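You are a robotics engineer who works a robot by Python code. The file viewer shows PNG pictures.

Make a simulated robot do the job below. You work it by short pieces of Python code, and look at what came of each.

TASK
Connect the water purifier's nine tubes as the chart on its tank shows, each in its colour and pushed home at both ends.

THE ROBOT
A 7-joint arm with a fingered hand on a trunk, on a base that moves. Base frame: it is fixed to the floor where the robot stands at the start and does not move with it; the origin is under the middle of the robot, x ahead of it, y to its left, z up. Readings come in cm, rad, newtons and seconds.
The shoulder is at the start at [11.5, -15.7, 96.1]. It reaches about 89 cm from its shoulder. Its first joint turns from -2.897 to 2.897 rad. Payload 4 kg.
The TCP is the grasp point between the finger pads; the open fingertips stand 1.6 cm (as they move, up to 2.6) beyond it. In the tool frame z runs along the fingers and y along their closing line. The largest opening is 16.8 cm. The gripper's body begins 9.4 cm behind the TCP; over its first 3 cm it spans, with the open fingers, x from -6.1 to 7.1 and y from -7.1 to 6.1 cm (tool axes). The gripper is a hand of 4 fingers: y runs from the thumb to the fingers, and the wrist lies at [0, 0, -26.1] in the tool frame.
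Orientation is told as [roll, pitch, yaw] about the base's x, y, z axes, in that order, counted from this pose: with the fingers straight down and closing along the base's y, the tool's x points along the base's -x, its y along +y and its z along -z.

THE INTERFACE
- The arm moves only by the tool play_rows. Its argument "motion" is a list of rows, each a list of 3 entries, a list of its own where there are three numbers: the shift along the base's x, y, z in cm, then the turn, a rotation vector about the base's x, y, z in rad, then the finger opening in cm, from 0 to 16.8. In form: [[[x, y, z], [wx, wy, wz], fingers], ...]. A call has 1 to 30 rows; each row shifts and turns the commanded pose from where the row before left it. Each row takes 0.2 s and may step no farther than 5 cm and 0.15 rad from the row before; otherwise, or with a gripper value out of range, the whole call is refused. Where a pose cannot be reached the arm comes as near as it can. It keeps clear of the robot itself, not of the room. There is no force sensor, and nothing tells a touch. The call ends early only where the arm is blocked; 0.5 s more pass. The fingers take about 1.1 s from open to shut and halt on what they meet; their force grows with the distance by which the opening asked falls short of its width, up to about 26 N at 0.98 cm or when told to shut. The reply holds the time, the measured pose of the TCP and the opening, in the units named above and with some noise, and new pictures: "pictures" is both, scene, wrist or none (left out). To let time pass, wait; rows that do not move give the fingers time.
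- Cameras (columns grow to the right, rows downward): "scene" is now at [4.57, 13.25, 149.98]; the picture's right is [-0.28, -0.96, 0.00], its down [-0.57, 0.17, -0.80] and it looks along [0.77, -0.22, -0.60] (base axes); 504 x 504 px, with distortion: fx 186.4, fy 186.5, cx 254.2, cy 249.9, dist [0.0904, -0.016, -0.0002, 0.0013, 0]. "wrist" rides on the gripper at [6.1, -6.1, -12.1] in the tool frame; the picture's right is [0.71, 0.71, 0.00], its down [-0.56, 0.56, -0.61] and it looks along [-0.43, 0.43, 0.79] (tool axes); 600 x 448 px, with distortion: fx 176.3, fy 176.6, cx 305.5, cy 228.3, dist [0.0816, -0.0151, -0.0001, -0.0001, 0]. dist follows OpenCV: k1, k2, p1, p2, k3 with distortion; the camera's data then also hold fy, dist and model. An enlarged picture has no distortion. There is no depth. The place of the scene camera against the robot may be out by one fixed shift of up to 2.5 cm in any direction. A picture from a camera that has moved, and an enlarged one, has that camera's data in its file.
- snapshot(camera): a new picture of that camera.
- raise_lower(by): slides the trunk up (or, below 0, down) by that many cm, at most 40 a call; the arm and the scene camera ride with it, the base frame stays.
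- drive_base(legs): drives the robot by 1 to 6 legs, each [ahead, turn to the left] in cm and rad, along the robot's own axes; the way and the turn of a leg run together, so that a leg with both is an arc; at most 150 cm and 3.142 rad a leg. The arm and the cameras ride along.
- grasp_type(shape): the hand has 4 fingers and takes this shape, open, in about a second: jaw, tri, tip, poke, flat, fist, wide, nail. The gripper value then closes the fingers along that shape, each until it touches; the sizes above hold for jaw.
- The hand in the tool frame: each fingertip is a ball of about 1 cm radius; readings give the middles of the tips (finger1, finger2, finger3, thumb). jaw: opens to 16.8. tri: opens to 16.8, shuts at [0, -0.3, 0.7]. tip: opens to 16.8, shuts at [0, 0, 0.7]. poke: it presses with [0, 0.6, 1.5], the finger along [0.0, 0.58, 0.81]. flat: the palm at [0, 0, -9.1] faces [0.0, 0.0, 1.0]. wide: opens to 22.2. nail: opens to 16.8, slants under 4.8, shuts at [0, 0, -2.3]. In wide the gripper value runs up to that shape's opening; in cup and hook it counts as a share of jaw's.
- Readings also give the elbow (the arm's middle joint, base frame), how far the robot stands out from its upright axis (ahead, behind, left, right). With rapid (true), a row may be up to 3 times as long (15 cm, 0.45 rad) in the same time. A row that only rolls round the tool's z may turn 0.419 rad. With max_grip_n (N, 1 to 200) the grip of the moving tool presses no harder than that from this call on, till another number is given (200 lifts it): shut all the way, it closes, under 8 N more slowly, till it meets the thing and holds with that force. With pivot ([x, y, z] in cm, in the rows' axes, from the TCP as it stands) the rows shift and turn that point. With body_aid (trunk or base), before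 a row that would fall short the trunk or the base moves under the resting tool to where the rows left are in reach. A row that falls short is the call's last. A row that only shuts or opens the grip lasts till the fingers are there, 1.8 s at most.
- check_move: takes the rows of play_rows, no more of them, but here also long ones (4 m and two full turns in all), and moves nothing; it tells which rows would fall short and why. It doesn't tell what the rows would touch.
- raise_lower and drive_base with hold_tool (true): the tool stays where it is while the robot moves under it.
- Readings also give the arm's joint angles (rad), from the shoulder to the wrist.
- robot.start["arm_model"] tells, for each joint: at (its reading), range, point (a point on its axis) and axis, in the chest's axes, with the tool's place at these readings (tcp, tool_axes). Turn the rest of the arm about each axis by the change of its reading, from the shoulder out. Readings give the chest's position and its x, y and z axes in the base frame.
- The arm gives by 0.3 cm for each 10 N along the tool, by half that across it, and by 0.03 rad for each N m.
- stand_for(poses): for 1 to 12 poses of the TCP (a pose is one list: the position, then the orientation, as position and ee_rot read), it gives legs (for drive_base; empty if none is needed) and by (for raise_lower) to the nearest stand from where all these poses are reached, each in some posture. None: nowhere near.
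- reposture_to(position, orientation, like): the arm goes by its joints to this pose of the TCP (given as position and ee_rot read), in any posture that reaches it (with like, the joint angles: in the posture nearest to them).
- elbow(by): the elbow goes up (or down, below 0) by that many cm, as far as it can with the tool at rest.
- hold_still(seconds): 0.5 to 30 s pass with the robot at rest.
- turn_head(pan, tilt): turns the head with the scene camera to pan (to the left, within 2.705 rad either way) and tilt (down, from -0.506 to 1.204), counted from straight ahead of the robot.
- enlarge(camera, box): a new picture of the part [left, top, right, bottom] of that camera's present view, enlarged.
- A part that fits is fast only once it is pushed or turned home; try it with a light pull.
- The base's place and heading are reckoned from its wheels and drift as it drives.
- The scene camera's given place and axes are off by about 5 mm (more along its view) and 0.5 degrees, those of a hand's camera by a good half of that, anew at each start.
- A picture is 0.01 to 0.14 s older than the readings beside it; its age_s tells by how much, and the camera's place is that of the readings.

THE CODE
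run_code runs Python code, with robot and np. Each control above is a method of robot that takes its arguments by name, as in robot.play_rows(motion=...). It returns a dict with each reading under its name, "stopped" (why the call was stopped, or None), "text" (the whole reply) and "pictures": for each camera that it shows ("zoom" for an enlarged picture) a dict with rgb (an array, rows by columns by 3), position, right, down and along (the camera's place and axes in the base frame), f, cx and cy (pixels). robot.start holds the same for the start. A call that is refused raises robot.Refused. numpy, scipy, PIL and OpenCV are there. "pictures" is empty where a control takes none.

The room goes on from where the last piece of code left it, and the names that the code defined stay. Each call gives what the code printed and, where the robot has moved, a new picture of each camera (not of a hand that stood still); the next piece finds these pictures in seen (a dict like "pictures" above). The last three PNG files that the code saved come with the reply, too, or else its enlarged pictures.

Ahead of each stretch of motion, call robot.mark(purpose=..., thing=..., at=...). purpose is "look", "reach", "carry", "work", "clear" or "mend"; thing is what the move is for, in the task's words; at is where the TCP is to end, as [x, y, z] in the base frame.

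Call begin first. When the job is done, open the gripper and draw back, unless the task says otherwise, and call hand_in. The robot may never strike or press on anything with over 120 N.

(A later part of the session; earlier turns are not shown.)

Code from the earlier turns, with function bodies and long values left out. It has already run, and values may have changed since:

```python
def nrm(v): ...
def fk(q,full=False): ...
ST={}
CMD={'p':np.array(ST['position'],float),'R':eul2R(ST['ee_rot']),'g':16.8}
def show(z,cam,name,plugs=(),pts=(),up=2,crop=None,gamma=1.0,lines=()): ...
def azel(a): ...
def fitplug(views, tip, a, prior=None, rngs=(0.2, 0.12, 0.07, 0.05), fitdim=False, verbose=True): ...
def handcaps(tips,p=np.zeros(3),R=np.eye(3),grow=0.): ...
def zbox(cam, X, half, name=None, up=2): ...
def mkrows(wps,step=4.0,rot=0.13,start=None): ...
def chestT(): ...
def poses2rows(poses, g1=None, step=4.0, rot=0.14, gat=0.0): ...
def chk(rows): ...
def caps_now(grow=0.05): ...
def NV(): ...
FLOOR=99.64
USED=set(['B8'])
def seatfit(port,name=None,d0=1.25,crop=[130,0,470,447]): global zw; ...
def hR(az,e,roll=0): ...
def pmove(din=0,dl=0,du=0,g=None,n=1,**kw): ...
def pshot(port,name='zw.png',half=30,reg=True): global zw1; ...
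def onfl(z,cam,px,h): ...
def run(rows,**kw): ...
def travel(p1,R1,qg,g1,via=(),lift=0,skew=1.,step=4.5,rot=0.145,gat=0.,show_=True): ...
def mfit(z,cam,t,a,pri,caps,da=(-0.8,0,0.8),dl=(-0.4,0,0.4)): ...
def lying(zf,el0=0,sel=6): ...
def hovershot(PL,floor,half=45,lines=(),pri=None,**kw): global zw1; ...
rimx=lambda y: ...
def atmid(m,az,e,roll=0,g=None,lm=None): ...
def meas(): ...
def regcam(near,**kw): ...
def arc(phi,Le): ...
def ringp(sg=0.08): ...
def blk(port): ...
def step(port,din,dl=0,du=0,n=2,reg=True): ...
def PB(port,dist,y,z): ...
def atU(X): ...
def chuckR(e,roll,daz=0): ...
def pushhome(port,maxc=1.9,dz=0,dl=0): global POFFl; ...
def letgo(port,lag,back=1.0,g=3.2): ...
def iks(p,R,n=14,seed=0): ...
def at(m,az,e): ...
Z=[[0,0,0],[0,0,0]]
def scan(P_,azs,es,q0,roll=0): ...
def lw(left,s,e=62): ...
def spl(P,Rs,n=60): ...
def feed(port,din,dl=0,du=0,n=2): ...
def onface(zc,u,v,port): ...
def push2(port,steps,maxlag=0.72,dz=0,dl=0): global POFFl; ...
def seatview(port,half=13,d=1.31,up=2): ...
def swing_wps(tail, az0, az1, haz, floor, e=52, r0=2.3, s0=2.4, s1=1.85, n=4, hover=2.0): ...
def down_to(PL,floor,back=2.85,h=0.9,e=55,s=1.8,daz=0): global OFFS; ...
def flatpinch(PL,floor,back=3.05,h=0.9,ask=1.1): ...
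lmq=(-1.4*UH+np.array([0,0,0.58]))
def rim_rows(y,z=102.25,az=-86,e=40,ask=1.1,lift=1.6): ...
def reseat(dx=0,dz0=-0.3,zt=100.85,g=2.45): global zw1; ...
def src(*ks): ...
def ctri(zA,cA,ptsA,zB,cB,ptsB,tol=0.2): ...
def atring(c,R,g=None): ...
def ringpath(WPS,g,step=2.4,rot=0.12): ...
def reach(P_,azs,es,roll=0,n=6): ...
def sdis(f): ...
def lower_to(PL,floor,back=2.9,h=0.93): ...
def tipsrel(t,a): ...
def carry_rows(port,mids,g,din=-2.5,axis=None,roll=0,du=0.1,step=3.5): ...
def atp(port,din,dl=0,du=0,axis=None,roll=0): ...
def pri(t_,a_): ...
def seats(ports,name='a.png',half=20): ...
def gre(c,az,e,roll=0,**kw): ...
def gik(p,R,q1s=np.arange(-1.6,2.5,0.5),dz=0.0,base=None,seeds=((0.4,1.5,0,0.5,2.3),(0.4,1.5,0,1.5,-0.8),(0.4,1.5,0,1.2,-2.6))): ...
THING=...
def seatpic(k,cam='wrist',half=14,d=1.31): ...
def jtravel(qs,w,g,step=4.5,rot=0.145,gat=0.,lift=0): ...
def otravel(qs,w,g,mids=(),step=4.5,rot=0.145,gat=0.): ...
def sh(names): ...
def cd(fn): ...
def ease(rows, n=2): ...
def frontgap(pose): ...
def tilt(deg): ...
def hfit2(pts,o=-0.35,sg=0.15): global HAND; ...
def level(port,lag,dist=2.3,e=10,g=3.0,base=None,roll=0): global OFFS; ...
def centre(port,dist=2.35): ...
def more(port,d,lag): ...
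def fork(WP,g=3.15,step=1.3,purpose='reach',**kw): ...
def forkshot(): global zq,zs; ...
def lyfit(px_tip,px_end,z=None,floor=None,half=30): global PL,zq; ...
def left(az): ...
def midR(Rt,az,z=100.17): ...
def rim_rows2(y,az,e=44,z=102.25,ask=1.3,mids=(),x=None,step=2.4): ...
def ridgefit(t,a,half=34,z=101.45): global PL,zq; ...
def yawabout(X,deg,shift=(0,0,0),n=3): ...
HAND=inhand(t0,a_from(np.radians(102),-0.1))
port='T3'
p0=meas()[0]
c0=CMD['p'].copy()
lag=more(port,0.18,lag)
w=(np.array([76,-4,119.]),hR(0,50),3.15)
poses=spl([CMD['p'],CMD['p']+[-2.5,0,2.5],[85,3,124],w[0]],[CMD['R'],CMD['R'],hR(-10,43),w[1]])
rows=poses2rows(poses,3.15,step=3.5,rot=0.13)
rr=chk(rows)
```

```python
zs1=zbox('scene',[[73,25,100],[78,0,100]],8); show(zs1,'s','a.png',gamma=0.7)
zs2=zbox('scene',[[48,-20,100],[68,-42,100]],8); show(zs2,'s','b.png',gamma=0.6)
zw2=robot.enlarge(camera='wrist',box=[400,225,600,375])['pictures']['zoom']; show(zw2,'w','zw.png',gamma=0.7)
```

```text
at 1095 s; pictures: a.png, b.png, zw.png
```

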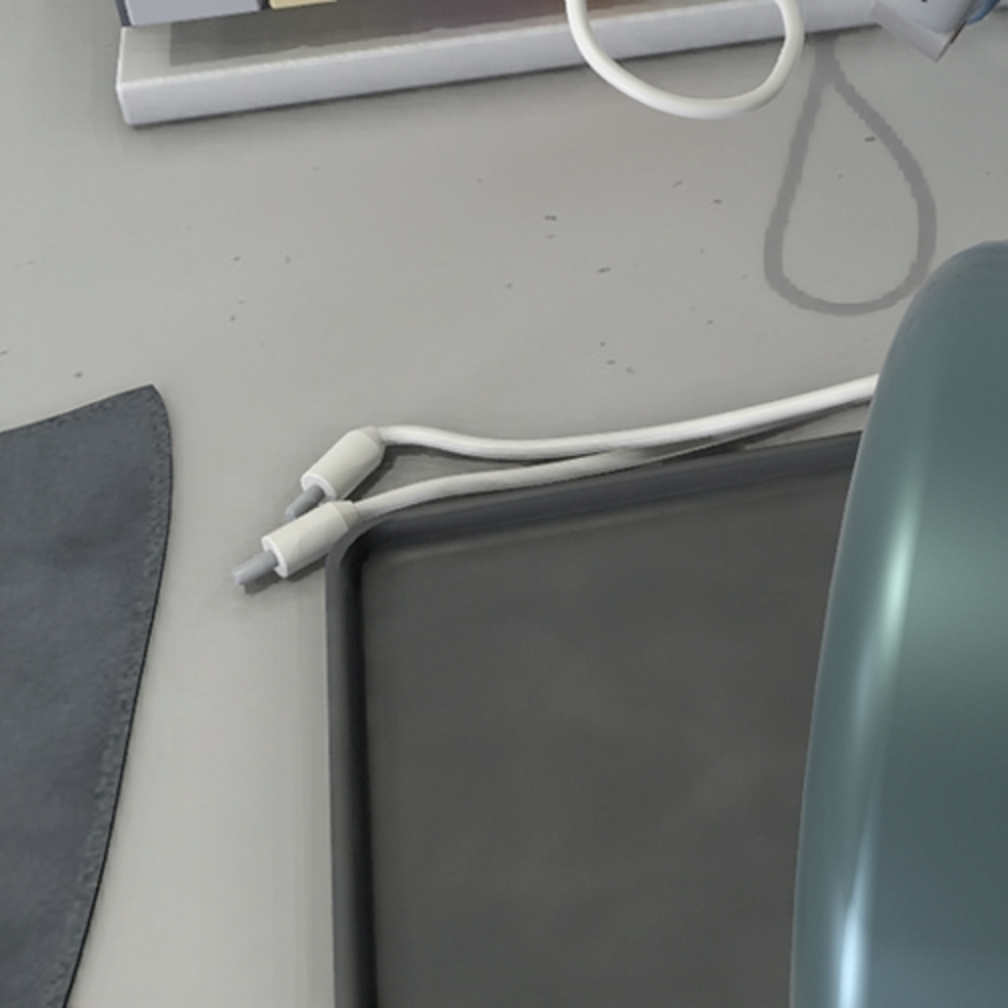

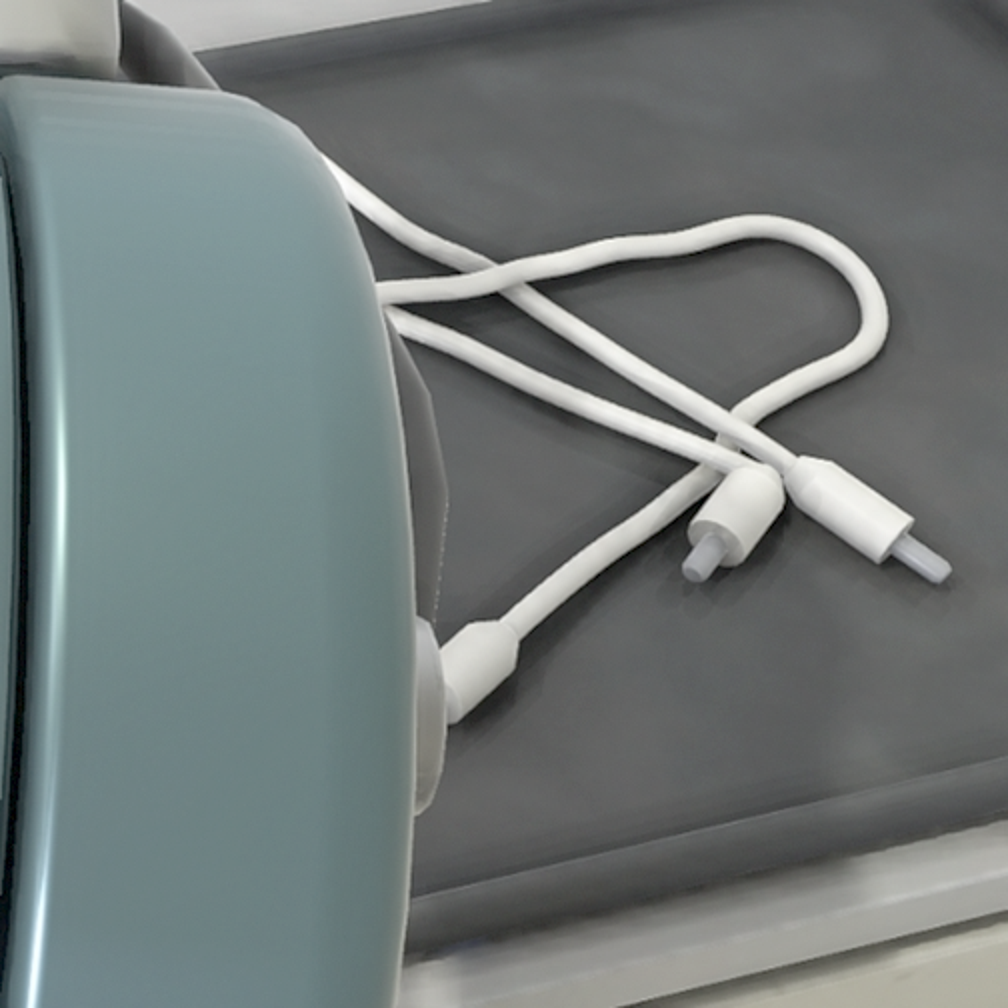

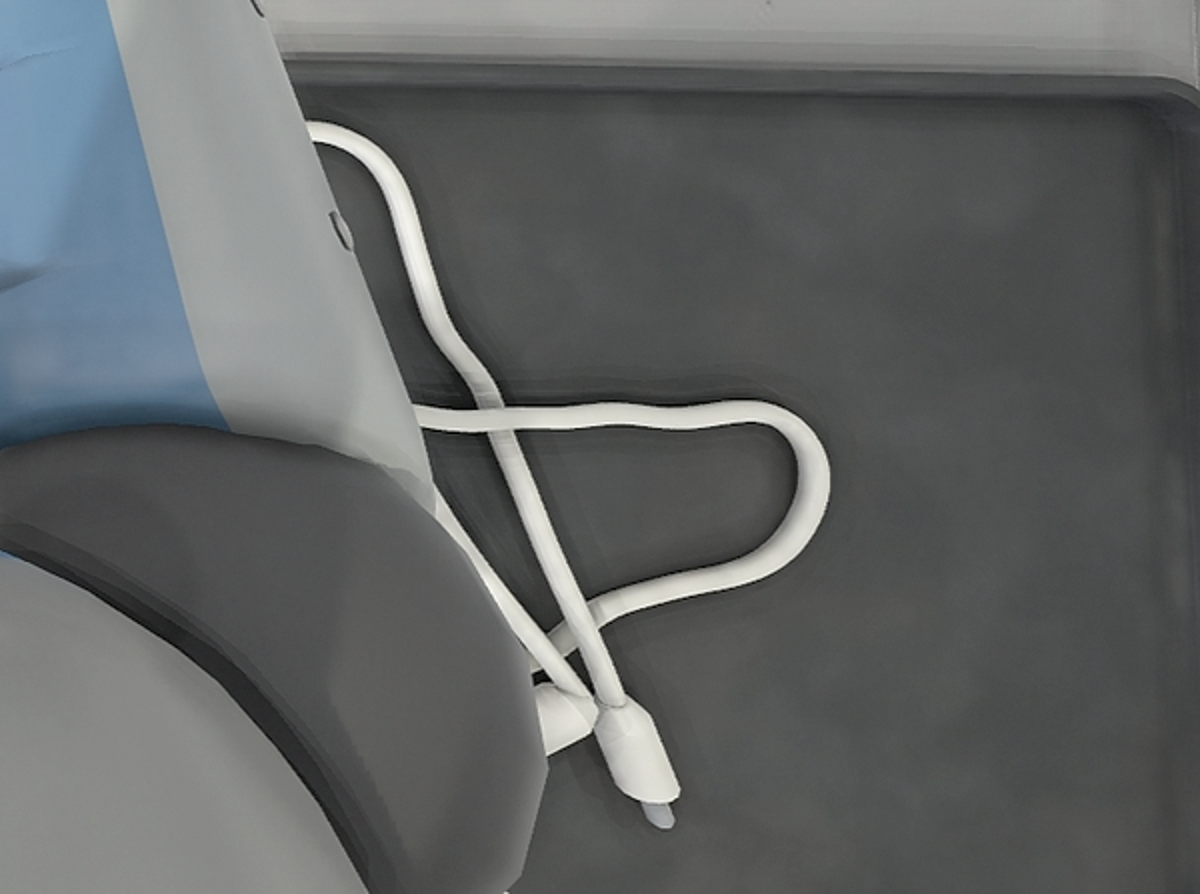

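```python
for e in (42,47,55): print(e,[(az,gre(np.array([64.3,-21.5,101.8]),az,e)[:4]) for az in (35,45,55,65,75)])
print([(y_,az,gre(np.array([rimx(y_),y_,102.5]),az,38)[:4]) for y_,az in ((-20,88),(-5,88),(2,88),(-25,-90),(-34,-90))])
print([(x_,gre(np.array([x_,19.5,102.5]),0,38)[:4]) for x_ in (58,64,70)])
```

```text
42 [(35, '0.62'), (45, '0.45'), (55, '0.32'), (65, '0.14'), (75, 'x')]
47 [(35, '0.68'), (45, '0.53'), (55, '0.39'), (65, '0.22'), (75, '0.01')]
55 [(35, '0.78'), (45, '0.65'), (55, '0.52'), (65, '0.36'), (75, '0.21')]
[(-20, 88, 'x'), (-5, 88, 'x'), (2, 88, '0.01'), (-25, -90, '0.02'), (-34, -90, '0.19')]
[(58, '0.19'), (64, '0.12'), (70, '0.36')]
at 1095 s; pictures: none, as the robot has not moved
```

```python
OFFS=np.array([-0.4,0.45,0.45])
w=atmid([63.2,-24.5,106.0],58,45,g=3.15)
o=gik(w[0],w[1]); c_,C_=chestT()
for m_,q_ in o[:4]: print(round(m_,2),q_.round(2),'elbow',(c_+C_@fk(q_,True)[2][3]).round(0))
rows,poses,ok=travel(w[0],w[1],o[0][1],3.15,step=3.8,rot=0.14)
```

```text
0.05 [ 1.4  -0.55  0.54  1.44 -1.42  0.81  1.76] elbow [ 34. -29. 131.]
q1 [ 1.36 -0.49  0.52  1.47 -1.42  0.82  1.74] 0.01
[[76.0, -4.0, 119.0], [77.5, -6.9, 117.5], [78.1, -10.0, 115.9], [77.8, -13.1, 114.2], [76.6, -16.0, 112.6], [74.5, -18.6, 111.1], [71.7, -21.0, 109.7], [68.1, -22.9, 108.4], [64.0, -24.2, 107.2]]
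lowest [116.3, 114.8, 113.2, 111.6, 110.0, 108.5, 107.0, 105.7, 104.5]
9 rows: every row is in reach
at 1095 s; pictures: scene, wrist
```

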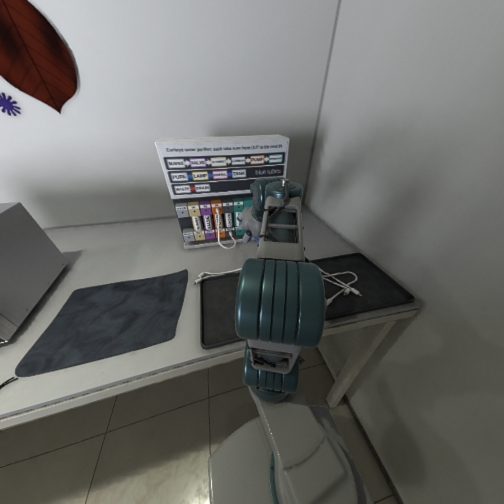

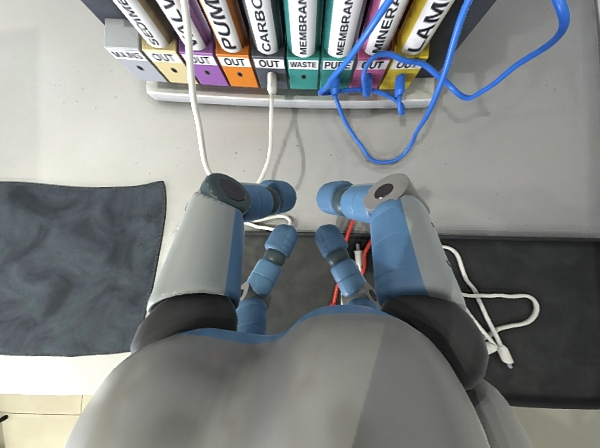

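```python
w=atmid([63.2,-24.5,105.3],52,45,g=3.15); o=gik(w[0],w[1])
rows,poses,ok=travel(w[0],w[1],o[0][1],3.15,step=3.8,rot=0.14,show_=False)
if ok:
    robot.mark(purpose='reach',thing=THING,at=w[0].tolist()); run(rows,max_grip_n=8)
    zq=zbox('wrist',[[65,-19,100],[60,-32,100]],50); show(zq,'w','zw.png',gamma=0.6)
    zs=zbox('scene',[[50,-5,100],[74,-40,100]],8); show(zs,'s','a.png',gamma=0.6)
```

```text
9 rows: every row is in reach
t 1096.8 stop None cmd [ 64.07 -24.29 106.52] read-cmd [-0.67  0.31  0.35] g 3.18 q [ 0.79  0.37  0.32  1.81 -1.41  0.88  1.52]
   err [-0.71  0.36  0.47] [-0.    0.   -0.01]
at 1097 s; pictures: scene, wrist, zw.png, a.png
```

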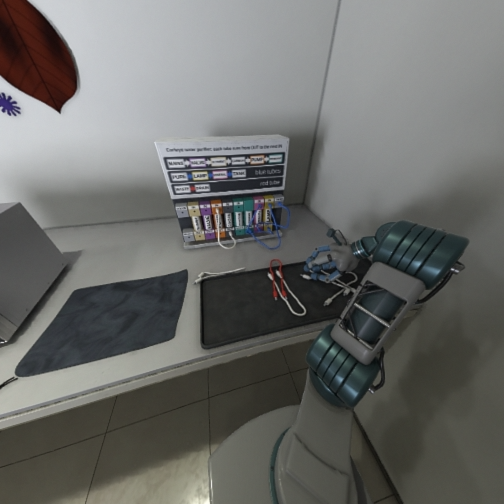

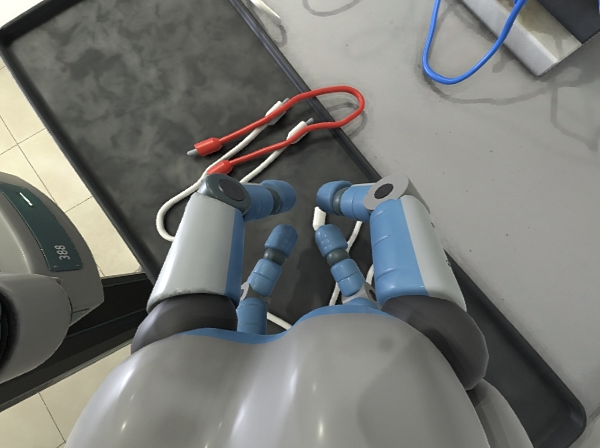

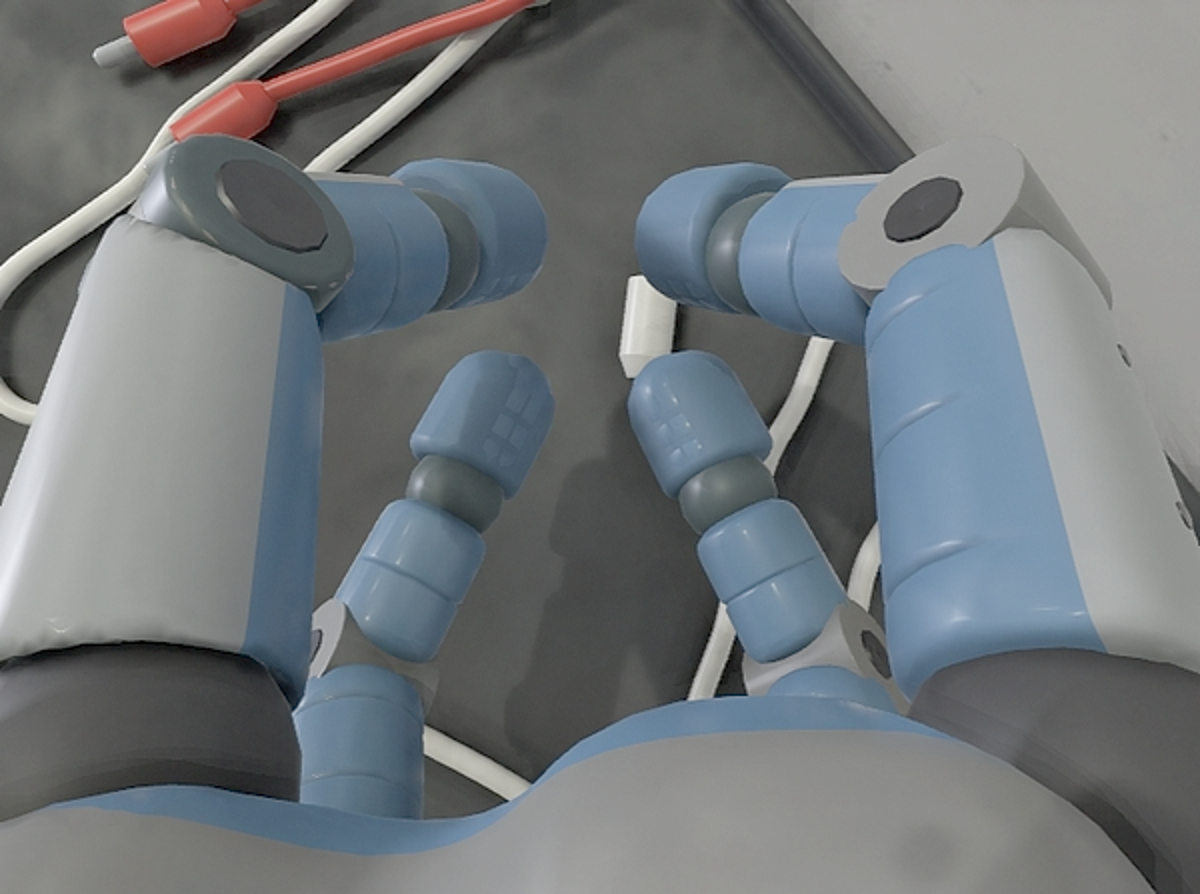

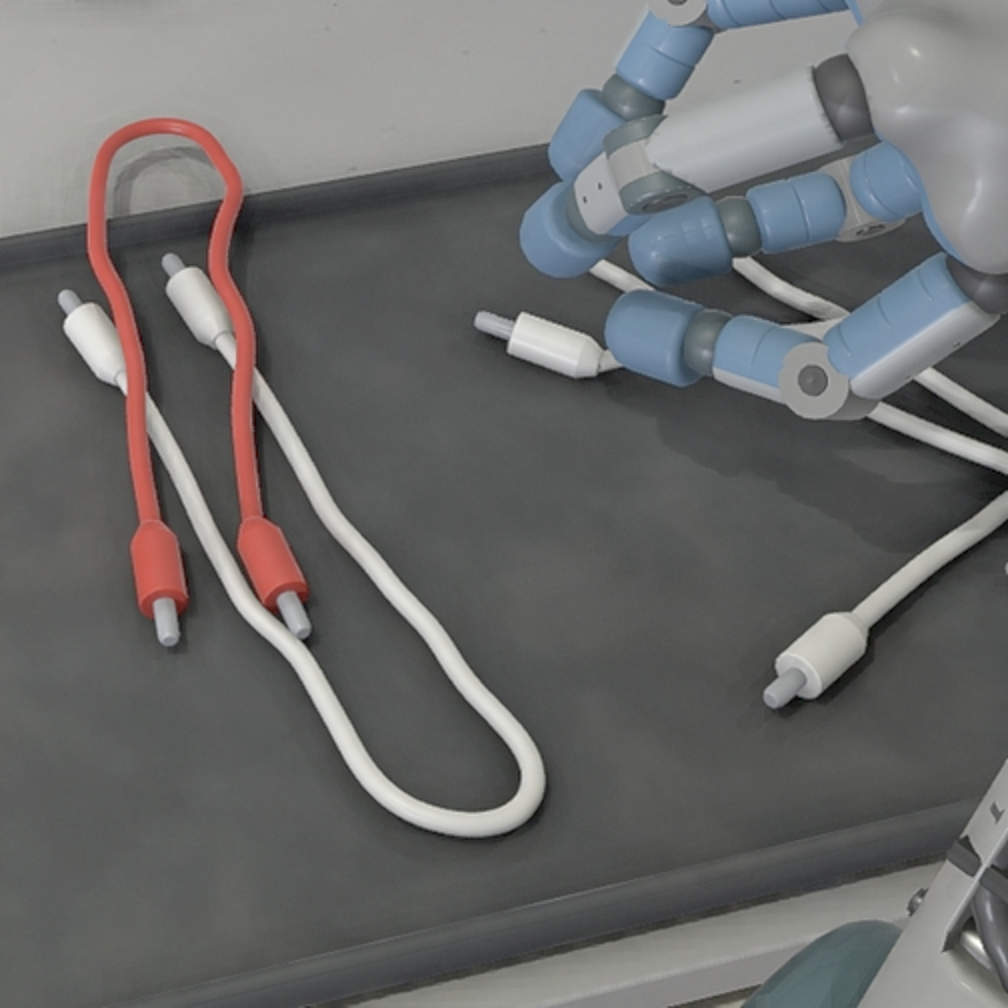

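```python
X=onfl(zs,'s',[(478,320),(600,362)],FLOOR+0.7); print(X); a=nrm(X[0]-X[1])
t,a=fitplug([(zs,'s')],X[0],a,prior=lying(FLOOR)); 
zA=zbox('wrist',[t,t-a*4],25); t,a=mfit(zA,'w',t,a,lying(FLOOR),caps_now(0.05),da=(-0.4,0,0.4),dl=(-0.3,0,0.3)); PL=(t,a); show(zA,'w','zw.png',[PL],gamma=0.6)
W5l=onfl(zq,'w',[(820,342),(772,463),(725,610),(702,698)],FLOOR+0.3); print('W5 left leg',W5l.round(1))
print('W4 tube',onfl(zs2,'s',[(385,295),(500,280),(640,247),(760,222)],FLOOR+0.9).round(1),'hinge',t-a*4.11)
az=np.degrees(azel(a)[0]); m=t-a*2.9; m[2]=FLOOR+0.93
for daz,e in ((0,44),(10,47)):
    w=atmid(m,az+daz,e); print([ (A.round(1).tolist()) for A,B,r_ in handcaps(ST['fingertips'],w[0]+OFFS,w[1],0)[4:7]])
```

```text
[[ 67.24 -21.87 100.34]
 [ 64.43 -24.74 100.34]]
fit tip [ 67.36 -21.87 100.33] az,el [43.2 -0.8] n [80] med 0.15 sd [0.06 0.05 0.07] [1.34 1.24] {}
fit tip [ 67.45 -21.93 100.31] az,el [44.5 -1.2] n [27] med 0.18 sd [0.02 0.01 0.08] [0.33 2.28] {}
score 26.3
W5 left leg [[ 69.2 -27.1  99.9]
 [ 65.9 -28.9  99.9]
 [ 62.4 -31.1  99.9]
 [ 60.4 -32.5  99.9]]
W4 tube [[ 63.8 -30.  100.5]
 [ 63.5 -33.3 100.5]
 [ 63.6 -37.7 100.5]
 [ 63.5 -41.6 100.5]] hinge [ 64.52 -24.81 100.4 ]
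[[66.7, -25.2, 100.5], [66.1, -26.5, 101.0], [64.5, -30.6, 102.4]]
[[66.8, -24.9, 100.5], [66.6, -26.3, 101.1], [65.7, -30.6, 102.7]]
at 1097 s; pictures: zw.png
```

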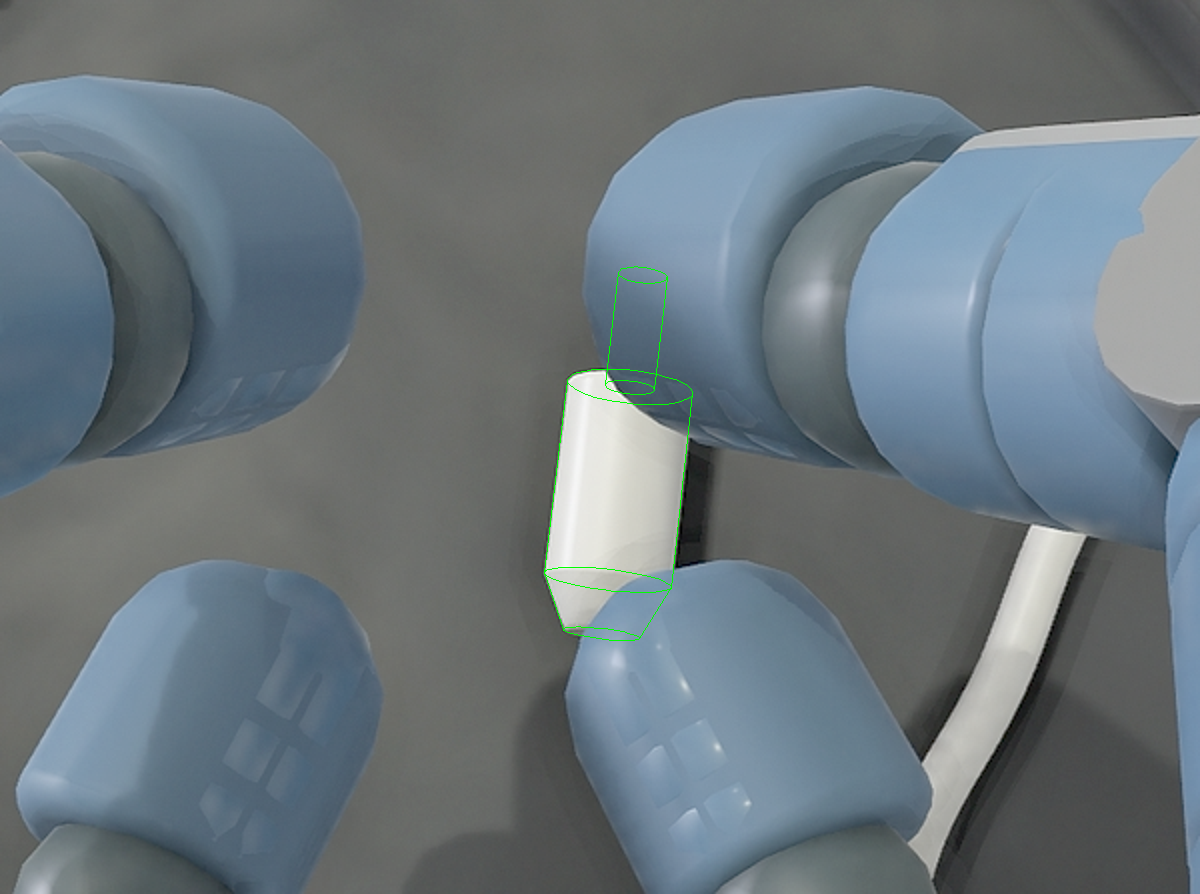

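```python
OFFS=meas()[0]-CMD['p']; dR=meas()[1]@CMD['R'].T
def hover(PL,floor,e=44,h=2.6,back=2.9,daz=0,g=3.15,via=None):
    global OFFS
    t,a=PL; az=np.degrees(azel(a)[0]); m=t-nrm(a*[1,1,0])*back; m[2]=floor+h
    w=atmid(m,az+daz,e,g=g); R_=dR.T@w[1]
    rows=mkrows([(w[0],R_,g,1.6)],rot=0.12); c=chk(rows)
    if 'every row' not in c['text']: return False
    robot.mark(purpose='reach',thing=THING,at=w[0].tolist()); run(rows,max_grip_n=8); return True
if hover(PL,FLOOR,e=46):
    PL=hovershot(PL,FLOOR,half=40,da=(-0.4,0,0.4),dl=(-0.3,0,0.3))
```

```text
3 rows: every row is in reach
t 1097.9 stop None cmd [ 66.67 -23.7  103.43] read-cmd [-0.72  0.32  0.44] g 3.18 q [ 0.77  0.32  0.28  1.96 -1.16  0.76  1.41]
   err [-0.74  0.49  0.46] [ 0.    0.01 -0.01]
fit tip [ 67.33 -21.81 100.42] az,el [44.3 -1.3] n [75] med 0.19 sd [0.01 0.01 0.06] [0.19 0.74] {}
score 65.7
back,left,up [ 2.88 -0.05  1.75]
at 1098 s; pictures: scene, wrist, zw.png
```

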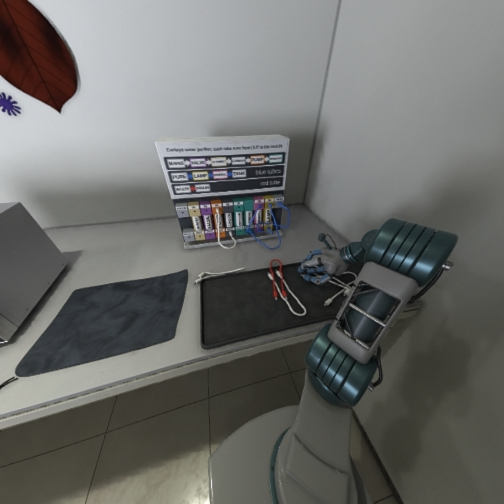

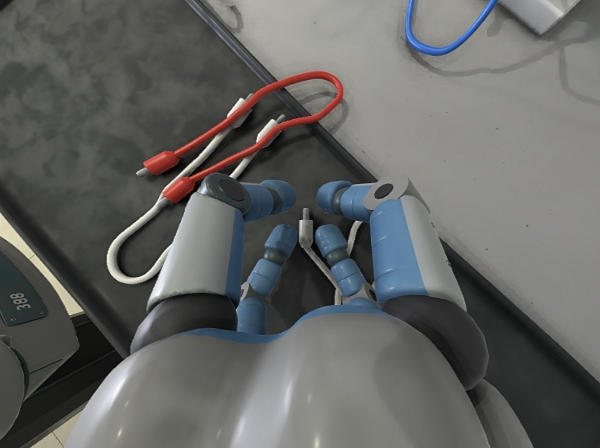

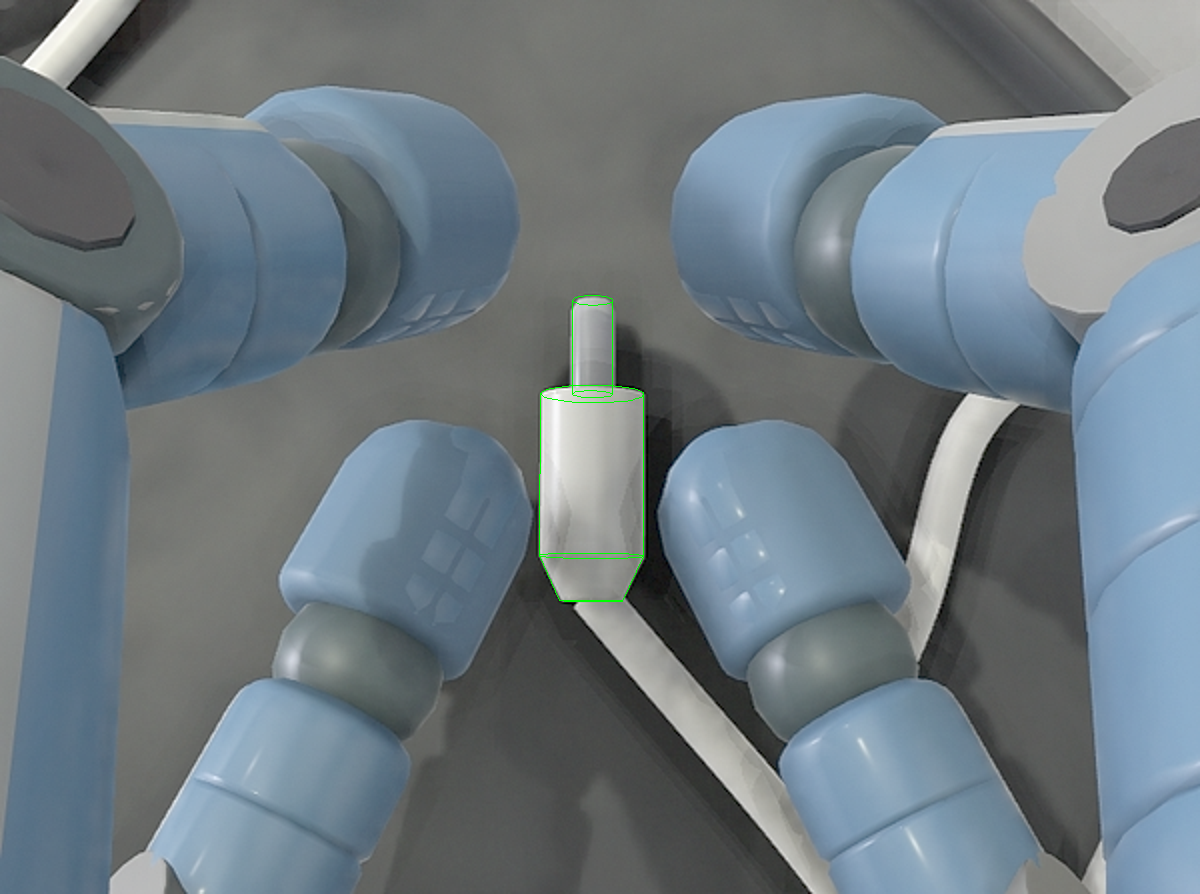

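```python
import inspect
print(CMD, OFFS, PL)
s=robot.snapshot(camera='scene')
from PIL import Image
Image.fromarray(s['pictures']['scene']['rgb']).resize((1008,1008),Image.LANCZOS).save('sc.png')
w=robot.snapshot(camera='wrist')
Image.fromarray(w['pictures']['wrist']['rgb']).resize((1200,896),Image.LANCZOS).save('wr.png')
```

```text
{'p': array([ 66.67, -23.7 , 103.43]), 'R': array([[ 0.86,  0.14,  0.49],
       [-0.14, -0.86,  0.49],
       [ 0.49, -0.49, -0.72]]), 'g': 3.15} [-0.71  0.36  0.47] (array([ 67.33, -21.81, 100.42]), array([ 0.72,  0.7 , -0.02]))
at 1098 s; pictures: sc.png, wr.png
```

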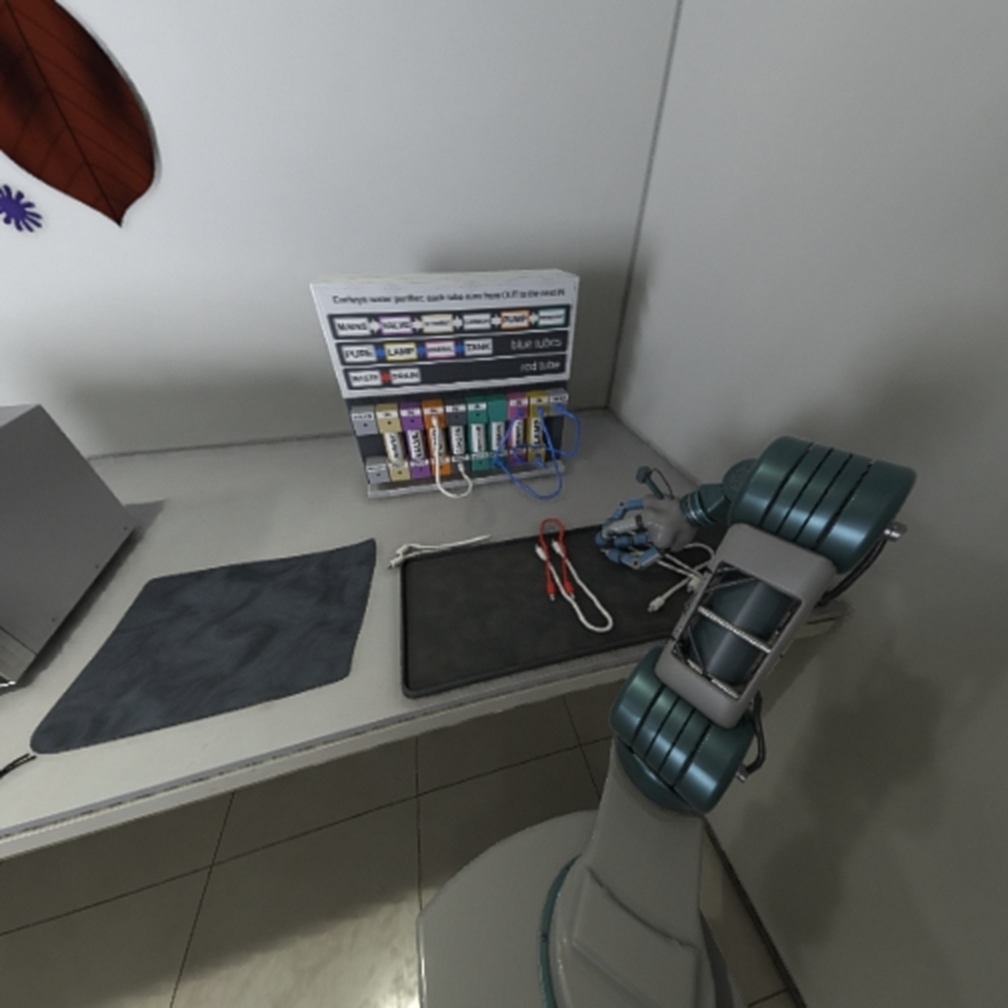

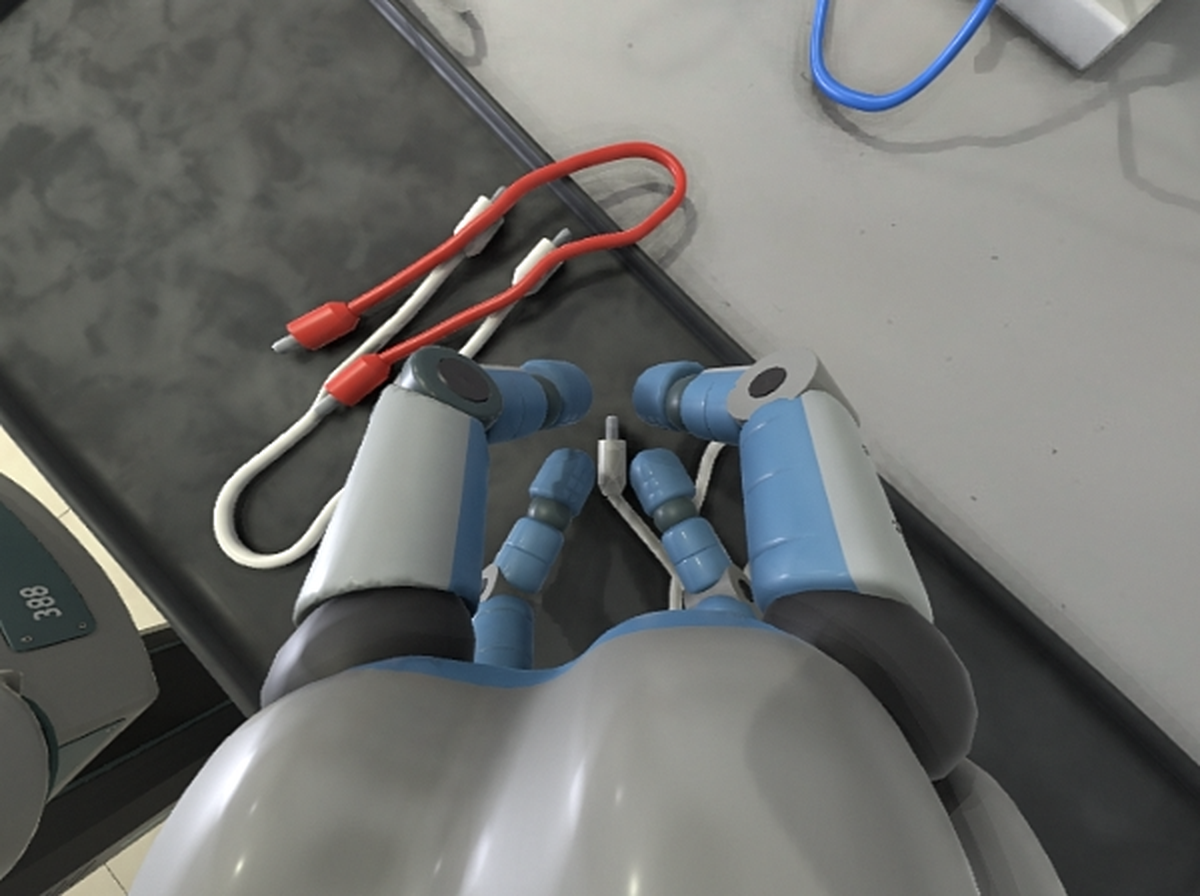

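```python
import dis
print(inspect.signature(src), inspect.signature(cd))
try:
    print(src('lower_to'))
except Exception as ex: print('ERR',ex)
for n in ['lower_to','rim_rows2','reseat','hover','hovershot']:
    print('=====',n)
    try: 
        r=cd(globals()[n]); 
        if r: print(r)
    except Exception as ex: print('ERR',ex)
```

```text
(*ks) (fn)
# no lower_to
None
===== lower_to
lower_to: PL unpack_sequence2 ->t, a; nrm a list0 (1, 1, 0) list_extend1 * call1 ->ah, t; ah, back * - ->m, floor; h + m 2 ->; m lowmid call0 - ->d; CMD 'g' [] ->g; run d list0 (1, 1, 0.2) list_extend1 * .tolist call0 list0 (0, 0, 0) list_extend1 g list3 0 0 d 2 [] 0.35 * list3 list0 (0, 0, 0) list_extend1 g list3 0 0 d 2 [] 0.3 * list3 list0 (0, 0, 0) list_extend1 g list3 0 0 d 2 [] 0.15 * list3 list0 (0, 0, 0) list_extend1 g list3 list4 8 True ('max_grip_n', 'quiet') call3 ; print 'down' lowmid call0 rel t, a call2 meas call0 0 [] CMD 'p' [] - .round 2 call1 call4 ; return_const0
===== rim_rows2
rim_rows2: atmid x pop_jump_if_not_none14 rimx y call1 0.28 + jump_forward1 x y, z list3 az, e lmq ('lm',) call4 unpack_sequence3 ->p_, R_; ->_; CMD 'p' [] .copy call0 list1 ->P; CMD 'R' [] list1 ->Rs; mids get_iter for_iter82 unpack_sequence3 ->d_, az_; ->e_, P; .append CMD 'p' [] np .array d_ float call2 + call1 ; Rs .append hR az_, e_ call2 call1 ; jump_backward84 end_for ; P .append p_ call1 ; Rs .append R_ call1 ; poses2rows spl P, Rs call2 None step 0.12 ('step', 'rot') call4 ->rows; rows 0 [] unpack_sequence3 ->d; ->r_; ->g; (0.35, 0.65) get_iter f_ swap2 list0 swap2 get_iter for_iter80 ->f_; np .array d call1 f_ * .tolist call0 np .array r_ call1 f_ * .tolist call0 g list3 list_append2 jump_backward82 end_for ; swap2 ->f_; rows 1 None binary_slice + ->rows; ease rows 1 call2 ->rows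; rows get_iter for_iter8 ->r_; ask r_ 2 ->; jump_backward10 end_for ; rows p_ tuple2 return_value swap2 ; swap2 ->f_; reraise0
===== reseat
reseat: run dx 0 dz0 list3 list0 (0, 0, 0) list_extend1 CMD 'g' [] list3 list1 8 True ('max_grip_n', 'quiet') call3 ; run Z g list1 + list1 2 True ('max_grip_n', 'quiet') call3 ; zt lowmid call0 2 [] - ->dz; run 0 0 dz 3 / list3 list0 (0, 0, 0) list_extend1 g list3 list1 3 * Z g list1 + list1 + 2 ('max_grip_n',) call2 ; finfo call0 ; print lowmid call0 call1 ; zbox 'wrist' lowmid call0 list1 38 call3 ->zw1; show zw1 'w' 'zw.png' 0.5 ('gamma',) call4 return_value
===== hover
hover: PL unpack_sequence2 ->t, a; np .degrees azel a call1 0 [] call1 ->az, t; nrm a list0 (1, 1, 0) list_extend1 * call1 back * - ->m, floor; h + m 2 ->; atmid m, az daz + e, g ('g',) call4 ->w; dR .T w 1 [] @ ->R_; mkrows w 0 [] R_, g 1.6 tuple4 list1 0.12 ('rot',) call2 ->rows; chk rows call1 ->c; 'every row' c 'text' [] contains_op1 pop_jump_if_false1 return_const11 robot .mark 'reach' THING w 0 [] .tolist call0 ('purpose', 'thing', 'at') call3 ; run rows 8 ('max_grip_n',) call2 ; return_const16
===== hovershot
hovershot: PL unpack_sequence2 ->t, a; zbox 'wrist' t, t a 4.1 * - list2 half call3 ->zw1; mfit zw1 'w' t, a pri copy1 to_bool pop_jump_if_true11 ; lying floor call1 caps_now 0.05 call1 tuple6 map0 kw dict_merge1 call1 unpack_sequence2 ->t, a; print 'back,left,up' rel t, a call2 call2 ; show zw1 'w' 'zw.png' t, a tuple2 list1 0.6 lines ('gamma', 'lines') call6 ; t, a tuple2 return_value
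at 1098 s; pictures: none, as the robot has not moved
```

```python
for n in ['hR','atmid','lowmid','carry_rows','pshot','hfit2','atp','atport','feed','pmove','level','centre','push2','more','letgo','fork','lying','lyfit','ridgefit','rel','tipsrel','finfo','run','play','mkrows','poses2rows','ease','offp','hprint','tiperr','inhand','outhand','tilt','travel','gre','chuck_pose']:
    print('=====',n)
    try: 
        cd(globals()[n])
    except Exception as ex: print('ERR',ex)
print(lmq, HAND, dR)
```

```text
play rows tuple1 map0 kw dict_merge1 call1 ->r; 'out of reach' r 'text' [] contains_op0 pop_jump_if_false46 print 'SHORT' r 'text' [] .split 'out of reach' call1 1 [] None 200 binary_slice call2 ; sync call0 ; r return_value
===== play
play: None ->r; int np .ceil len rows call1 30 / call1 call1 ->nch; int np .ceil len rows call1 nch / call1 call1 ->sz; range 0 len rows call1 sz call3 get_iter for_iter167 ->i; rows, i i, sz + binary_slice ->ch; upd robot .play_rows () ch, i sz + len rows call1 bool(>=) pop_jump_if_false2 pictures jump_forward1 'none' ('motion', 'pictures') const_key_map2 kw dict_merge1 call1 call1 ->r; ch get_iter for_iter62 unpack_sequence3 ->a, b; ->g; CMD 'p' [] a + CMD 'p' ->; rv b call1 CMD 'R' [] @ CMD 'R' ->; g CMD 'g' ->; jump_backward64 end_for ; r 'stopped' [] to_bool pop_jump_if_true2 jump_backward142 print 'STOPPED' r 'text' [] call2 ; sync call0 ; ; jump_forward2 end_for ; quiet to_bool pop_jump_if_true114 status r call1 ; meas call0 unpack_sequence2 ->p, R; print '   err' p CMD 'p' [] - Rot .from_matrix R CMD 'R' [] .T @ call1 .as_rotvec call0 .round 3 call1 call3 ; r return_value
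===== mkrows
mkrows: start to_bool pop_jump_if_false2 start jump_forward53 CMD 'p' [] .copy call0 CMD 'R' [] .copy call0 CMD 'g' [] tuple3 unpack_sequence3 ->p, R; ->g; list0 ->rows; wps get_iter for_iter454 ->w; w 0 [] pop_jump_if_not_none2 p jump_forward28 np .array w 0 [] float call2 ->p1, w; 1 [] pop_jump_if_not_none2 R jump_forward4 w 1 [] ->R1, w; 2 [] pop_jump_if_not_none2 g jump_forward4 w 2 [] ->g1; len w call1 3 bool(>) pop_jump_if_false5 w 3 [] jump_forward1 step ->st; Rot .from_matrix R1, R .T @ call1 .as_rotvec call0 ->dr; max 1 int np .ceil np .linalg .norm p1, p - call1 st / 1e-06 - call1 call1 int np .ceil np .linalg .norm dr call1 rot / 1e-06 - call1 call1 call3 ->n; max 1 min n int abs g1, g - call1 0.5 / call1 call2 call2 ->m; range n call1 get_iter for_iter115 ->i; rows .append p1, p - n / get_iter x swap2 list0 swap2 get_iter for_iter14 ->x; float x call1 list_append2 jump_backward16 end_for ; swap2 ->x; dr, n / get_iter x swap2 list0 swap2 get_iter for_iter14 ->x; float x call1 list_append2 jump_backward16 end_for ; swap2 ->x; float g, g1 g - min i 1 + m call2 * m / + call1 list3 call1 ; jump_backward117 end_for ; p1, R1 g1 ->g, R; ->p; jump_backward457 end_for ; rows return_value swap2 ; swap2 ->x; reraise0 swap2 ; swap2 ->x; reraise0
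===== poses2rows
poses2rows: np .array poses get_iter p R swap3 list0 swap2 get_iter for_iter7 unpack_sequence2 ->p, R; p list_append2 jump_backward9 end_for ; swap3 ->R; ->p; call1 ->P; Rot .from_matrix np .array poses get_iter p R swap3 list0 swap2 get_iter for_iter7 unpack_sequence2 ->p, R; R list_append2 jump_backward9 end_for ; swap3 ->R; ->p; call1 call1 ->Rs; np .maximum np .linalg .norm np .diff P 0 ('axis',) call2 1 ('axis',) call2 step / Rs 1 None binary_slice Rs None -1 binary_slice .inv call0 * .magnitude call0 rot / call2 1e-09 + ->c; np .r_ 0 np .cumsum c call1 tuple2 [] ->s; int np .ceil s -1 [] call1 call1 ->n; np .linspace 0 s -1 [] n 1 + call3 ->si; np .stack range 3 call1 get_iter k swap2 list0 swap2 get_iter for_iter32 ->k; np .interp si, s P None None slice2 k tuple2 [] call3 list_append2 jump_backward34 end_for ; swap2 ->k; 1 call2 ->Pi; Slerp s, Rs call2 np .clip si 0 s -1 [] call3 call1 ->Ri; CMD 'g' [] ->g; g1 pop_jump_if_not_none2 g jump_forward1 g1 ->g1; int gat, n * call1 ->i0; max 1 min n i0 - 6 int abs g1 g - call1 0.5 / call1 call3 call2 ->m; range n call1 get_iter i swap2 list0 swap2 get_iter for_iter136 ->i; Pi i 1 + [] Pi i [] - .tolist call0 Ri i 1 + [] Ri i [] .inv call0 * .as_rotvec call0 .tolist call0 float g g1 g - np .clip i 1 + i0 - 0 m call3 * m / + call1 list3 list_append2 jump_backward138 end_for ; swap2 ->i; return_value swap2 ; swap3 ->R; ->p; reraise0 swap2 ; swap3 ->R; ->p; reraise0 swap2 ; swap2 ->k; reraise0 swap2 ; swap2 ->i; reraise0
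===== ease
ease: rows None n unary_negative binary_slice ->out; enumerate rows, n unary_negative None binary_slice call1 get_iter for_iter121 unpack_sequence2 ->k; unpack_sequence3 ->d, r_; ->g; k, n 1 - bool(<) pop_jump_if_false4 0.55 0.45 list2 jump_forward3 list0 (0.45, 0.35, 0.2) list_extend1 ->fr; out, fr get_iter f_ swap2 list0 swap2 get_iter for_iter80 ->f_; np .array d call1 f_ * .tolist call0 np .array r_ call1 f_ * .tolist call0 g list3 list_append2 jump_backward82 end_for ; swap2 ->f_; += ->out; jump_backward123 end_for ; out return_value swap2 ; swap2 ->f_; reraise0
===== offp
offp: lowmid call0 ->m; m o sg tuple3 <fn> make_function set_function_attribute8 return_value
   <lambda>: m t_ - np .cross a_ nrm np .cross list0 (0, 0, 1) list_extend1 a_ call2 call1 call2 @ o - sg / m t_ - nrm np .cross list0 (0, 0, 1) list_extend1 a_ call2 call1 @ 0.08 / list2 return_value
===== hprint
hprint: lowmid call0 t - ->d; nrm np .cross list0 (0, 0, 1) list_extend1 a call2 call1 ->l; inhand t, a call2 ->h; print 'back %.2f left %.2f up %.2f' d unary_negative a @ d, l @ d np .cross a, l call2 @ tuple3 % 'tip uwz' np .array h 0 [] UH @ h 0 [] WH @ h 0 [] 2 [] list3 call1 'theta %.1f lat %.1f' np .degrees np .arctan2 h 1 [] UH @ h 1 [] 2 [] call2 call1 np .degrees h 1 [] WH @ call1 tuple2 % call4 ; h return_value
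===== tiperr
tiperr: outhand HAND call1 unpack_sequence2 ->tH, aH; tH GP port [] - ->d; NV call0 ->n; np .array n 1 [] unary_negative n 0 [] 0 list3 call1 ->ey; np .array d, n @ d, ey @ d 2 [] list3 call1 return_value
===== inhand
inhand: meas call0 unpack_sequence2 ->p, R; R .T t_, p - @ R .T a_ @ tuple2 return_value
===== outhand
outhand: pose copy1 to_bool pop_jump_if_true10 ; meas call0 unpack_sequence2 ->p, R; p, R h 0 [] @ + R, h 1 [] @ tuple2 return_value
===== tilt
tilt: nrm NV call0 np .array 0 0 np .tan np .radians deg call1 call1 list3 call1 + call1 return_value
===== travel
travel: qnow call0 ->q0; IK p1, R1 qg call3 unpack_sequence2 ->q1, er; q0 list1 ->qs; enumerate via call1 get_iter for_iter107 unpack_sequence2 ->k; unpack_sequence2 ->p_; ->R_; k 1 + len via call1 1 + / ->f; IK p_ R_ k 0 bool(==) pop_jump_if_false5 qs -1 [] jump_forward13 q0 1 f - * q1 f * + call3 unpack_sequence2 ->qv; ->e_; qs .append qv call1 ; e_ 0.2 bool(>) pop_jump_if_true2 jump_backward93 print 'via' k 'err' e_ call4 ; jump_backward109 end_for ; qs .append q1 call1 ; jposes qs, p1 R1 tuple2 81 ('end', 'n') call3 ->poses; enumerate poses call1 get_iter k p_ R_ swap4 list0 swap2 get_iter for_iter64 unpack_sequence2 ->k; unpack_sequence2 ->p_; ->R_; p_ 0 0 lift np .sin np .pi k 80 / skew ** * call1 * list3 + R_ tuple2 list_append2 jump_backward66 end_for ; ->poses; ->p_; ->k; ->R_; poses2rows poses g1, step rot, gat ('step', 'rot', 'gat') call5 ->rows; show_ to_bool pop_jump_if_false178 print 'q1' q1, er call3 ; print np .array poses None None 10 slice3 [] get_iter p_ R_ swap3 list0 swap2 get_iter for_iter8 unpack_sequence2 ->p_; ->R_; p_ list_append2 jump_backward10 end_for ; swap3 ->R_; ->p_; call1 .round 1 call1 .tolist call0 call1 ; print 'lowest' poses None None 10 slice3 [] get_iter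 p_ R_ swap3 list0 swap2 get_iter for_iter47 unpack_sequence2 ->p_; ->R_; round float lowest p_ R_ capsarr 1.8 call1 call3 call1 1 call2 list_append2 jump_backward49 end_for ; swap3 ->R_; ->p_; call2 ; chk rows call1 ->rr; rows poses 'every row' rr 'text' [] contains_op0 tuple3 return_value swap2 ; swap4 ->R_; ->p_; ->k; reraise0 swap2 ; swap3 ->R_; ->p_; reraise0 swap2 ; swap3 ->R_; ->p_; reraise0
===== gre
gre: gik c hR az, e roll call3 tuple2 map0 kw dict_merge1 call1 ->o, o; to_bool pop_jump_if_true2 'x' return_value '%.2f %s n%d' o 0 [] 0 [] o 0 [] 1 [] .round 1 call1 .tolist call0 len o call1 tuple3 % return_value
===== chuck_pose
chuck_pose: toolR np .degrees G 3 [] call1 e 'top' roll call4 ->R; GP port [] NV call0 dist * - R None None slice2 2 tuple2 [] 0.65 * - R tuple2 return_value
[-0.99  0.99  0.58] (array([ 0.44, -1.34,  3.19]), array([ 0.26, -0.58,  0.77])) [[ 1.    0.01  0.  ]
 [-0.01  1.    0.  ]
 [-0.   -0.    1.  ]]
at 1098 s; pictures: none, as the robot has not moved
```

```python
for n in ['hR','atmid','lowmid','carry_rows','pshot','hfit2','atp','atport','feed','pmove']:
    print('=====',n)
    try: 
        cd(globals()[n])
    except Exception as ex: print('ERR',ex)
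```

```text
===== hR
hR: toolR az, e 'top' call3 ->R, R; rv np .array 0 0 np .radians roll call1 list3 call1 call1 @ return_value
===== atmid
atmid: toolR az, e 'top' roll call4 ->R; np .array m float call2 R, lm pop_jump_if_not_none10 lm_hand call0 jump_forward1 lm @ - OFFS - R, g tuple3 return_value
===== lowmid
lowmid: meas call0 unpack_sequence2 ->p, R; np .array ST 'fingertips' [] call1 ->f, p; R, f 1 [] f 2 [] + 2 / @ + return_value
===== carry_rows
carry_rows: atport port, din 0 du, axis roll call6 ->w; CMD 'p' [] .copy call0 list1 ->P; CMD 'R' [] list1 ->Rs; mids get_iter for_iter72 unpack_sequence3 ->p_, az; ->e, P; .append np .array p_ float call2 call1 ; Rs .append hR az, e call2 call1 ; jump_backward74 end_for ; P .append w 0 [] call1 ; Rs .append w 1 [] call1 ; poses2rows spl P, Rs call2 None step 0.14 ('step', 'rot') call4 ->rows; rows get_iter for_iter7 ->r_, g; r_ 2 ->; jump_backward9 end_for ; chk rows call1 ->r; rows 'every row' r 'text' [] contains_op0 w tuple3 return_value
===== pshot
pshot: reg to_bool pop_jump_if_false11 regcam port call1 ; outhand HAND call1 unpack_sequence2 ->tH, aH; zbox 'wrist' tH, aH 1.6 * - list1 half call3 ->zw1; show zw1 'w' name, tH aH tuple2 list1 GP port [] list1 0.55 ('pts', 'gamma') call6 ; tiperr port call1 ->e; print 'tip-port' e call2 ; e return_value
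===== hfit2
hfit2: 0.3 DIM 'rp' ->; fitpts zw1 'w' pts tuple3 list1 list1 outhand HAND call1 list_extend1 call6 'prior' offp o, sg call2 map1 call1 unpack_sequence2 ->t, a; 0.275 DIM 'rp' ->; hprint t, a call2 ->HAND; t, a tuple2 return_value
===== atp
atp: atport port, din dl, du axis, roll call6 unpack_sequence3 ->p_, R_; ->_, p_; dR .T R_ @ None tuple3 return_value
===== atport
atport: pose_for HAND GP port [] NV call0 din * + EY call0 dl * + 0 0 du list3 + axis pop_jump_if_not_none10 NV call0 jump_forward1 axis roll call4 unpack_sequence2 ->p_, R_; p_ OFFS - R_ None tuple3 return_value
===== feed
feed: step port, din dl, du n ('n',) call5 ->e_; print '   cmd %.2f adv %.2f' CMD 'p' [] c0 - NV call0 @ meas call0 0 [] p0 - NV call0 @ tuple2 % call1 ; e_ return_value
===== pmove
pmove: NV call0 din * EY call0 dl * + np .array 0 0 du list3 call1 + n / ->d; play d .tolist call0 list0 (0, 0, 0) list_extend1 g pop_jump_if_not_none9 CMD 'g' [] jump_forward1 g list3 list1 n * tuple1 map0 kw dict_merge1 call1 return_value
at 1098 s; pictures: none, as the robot has not moved
```

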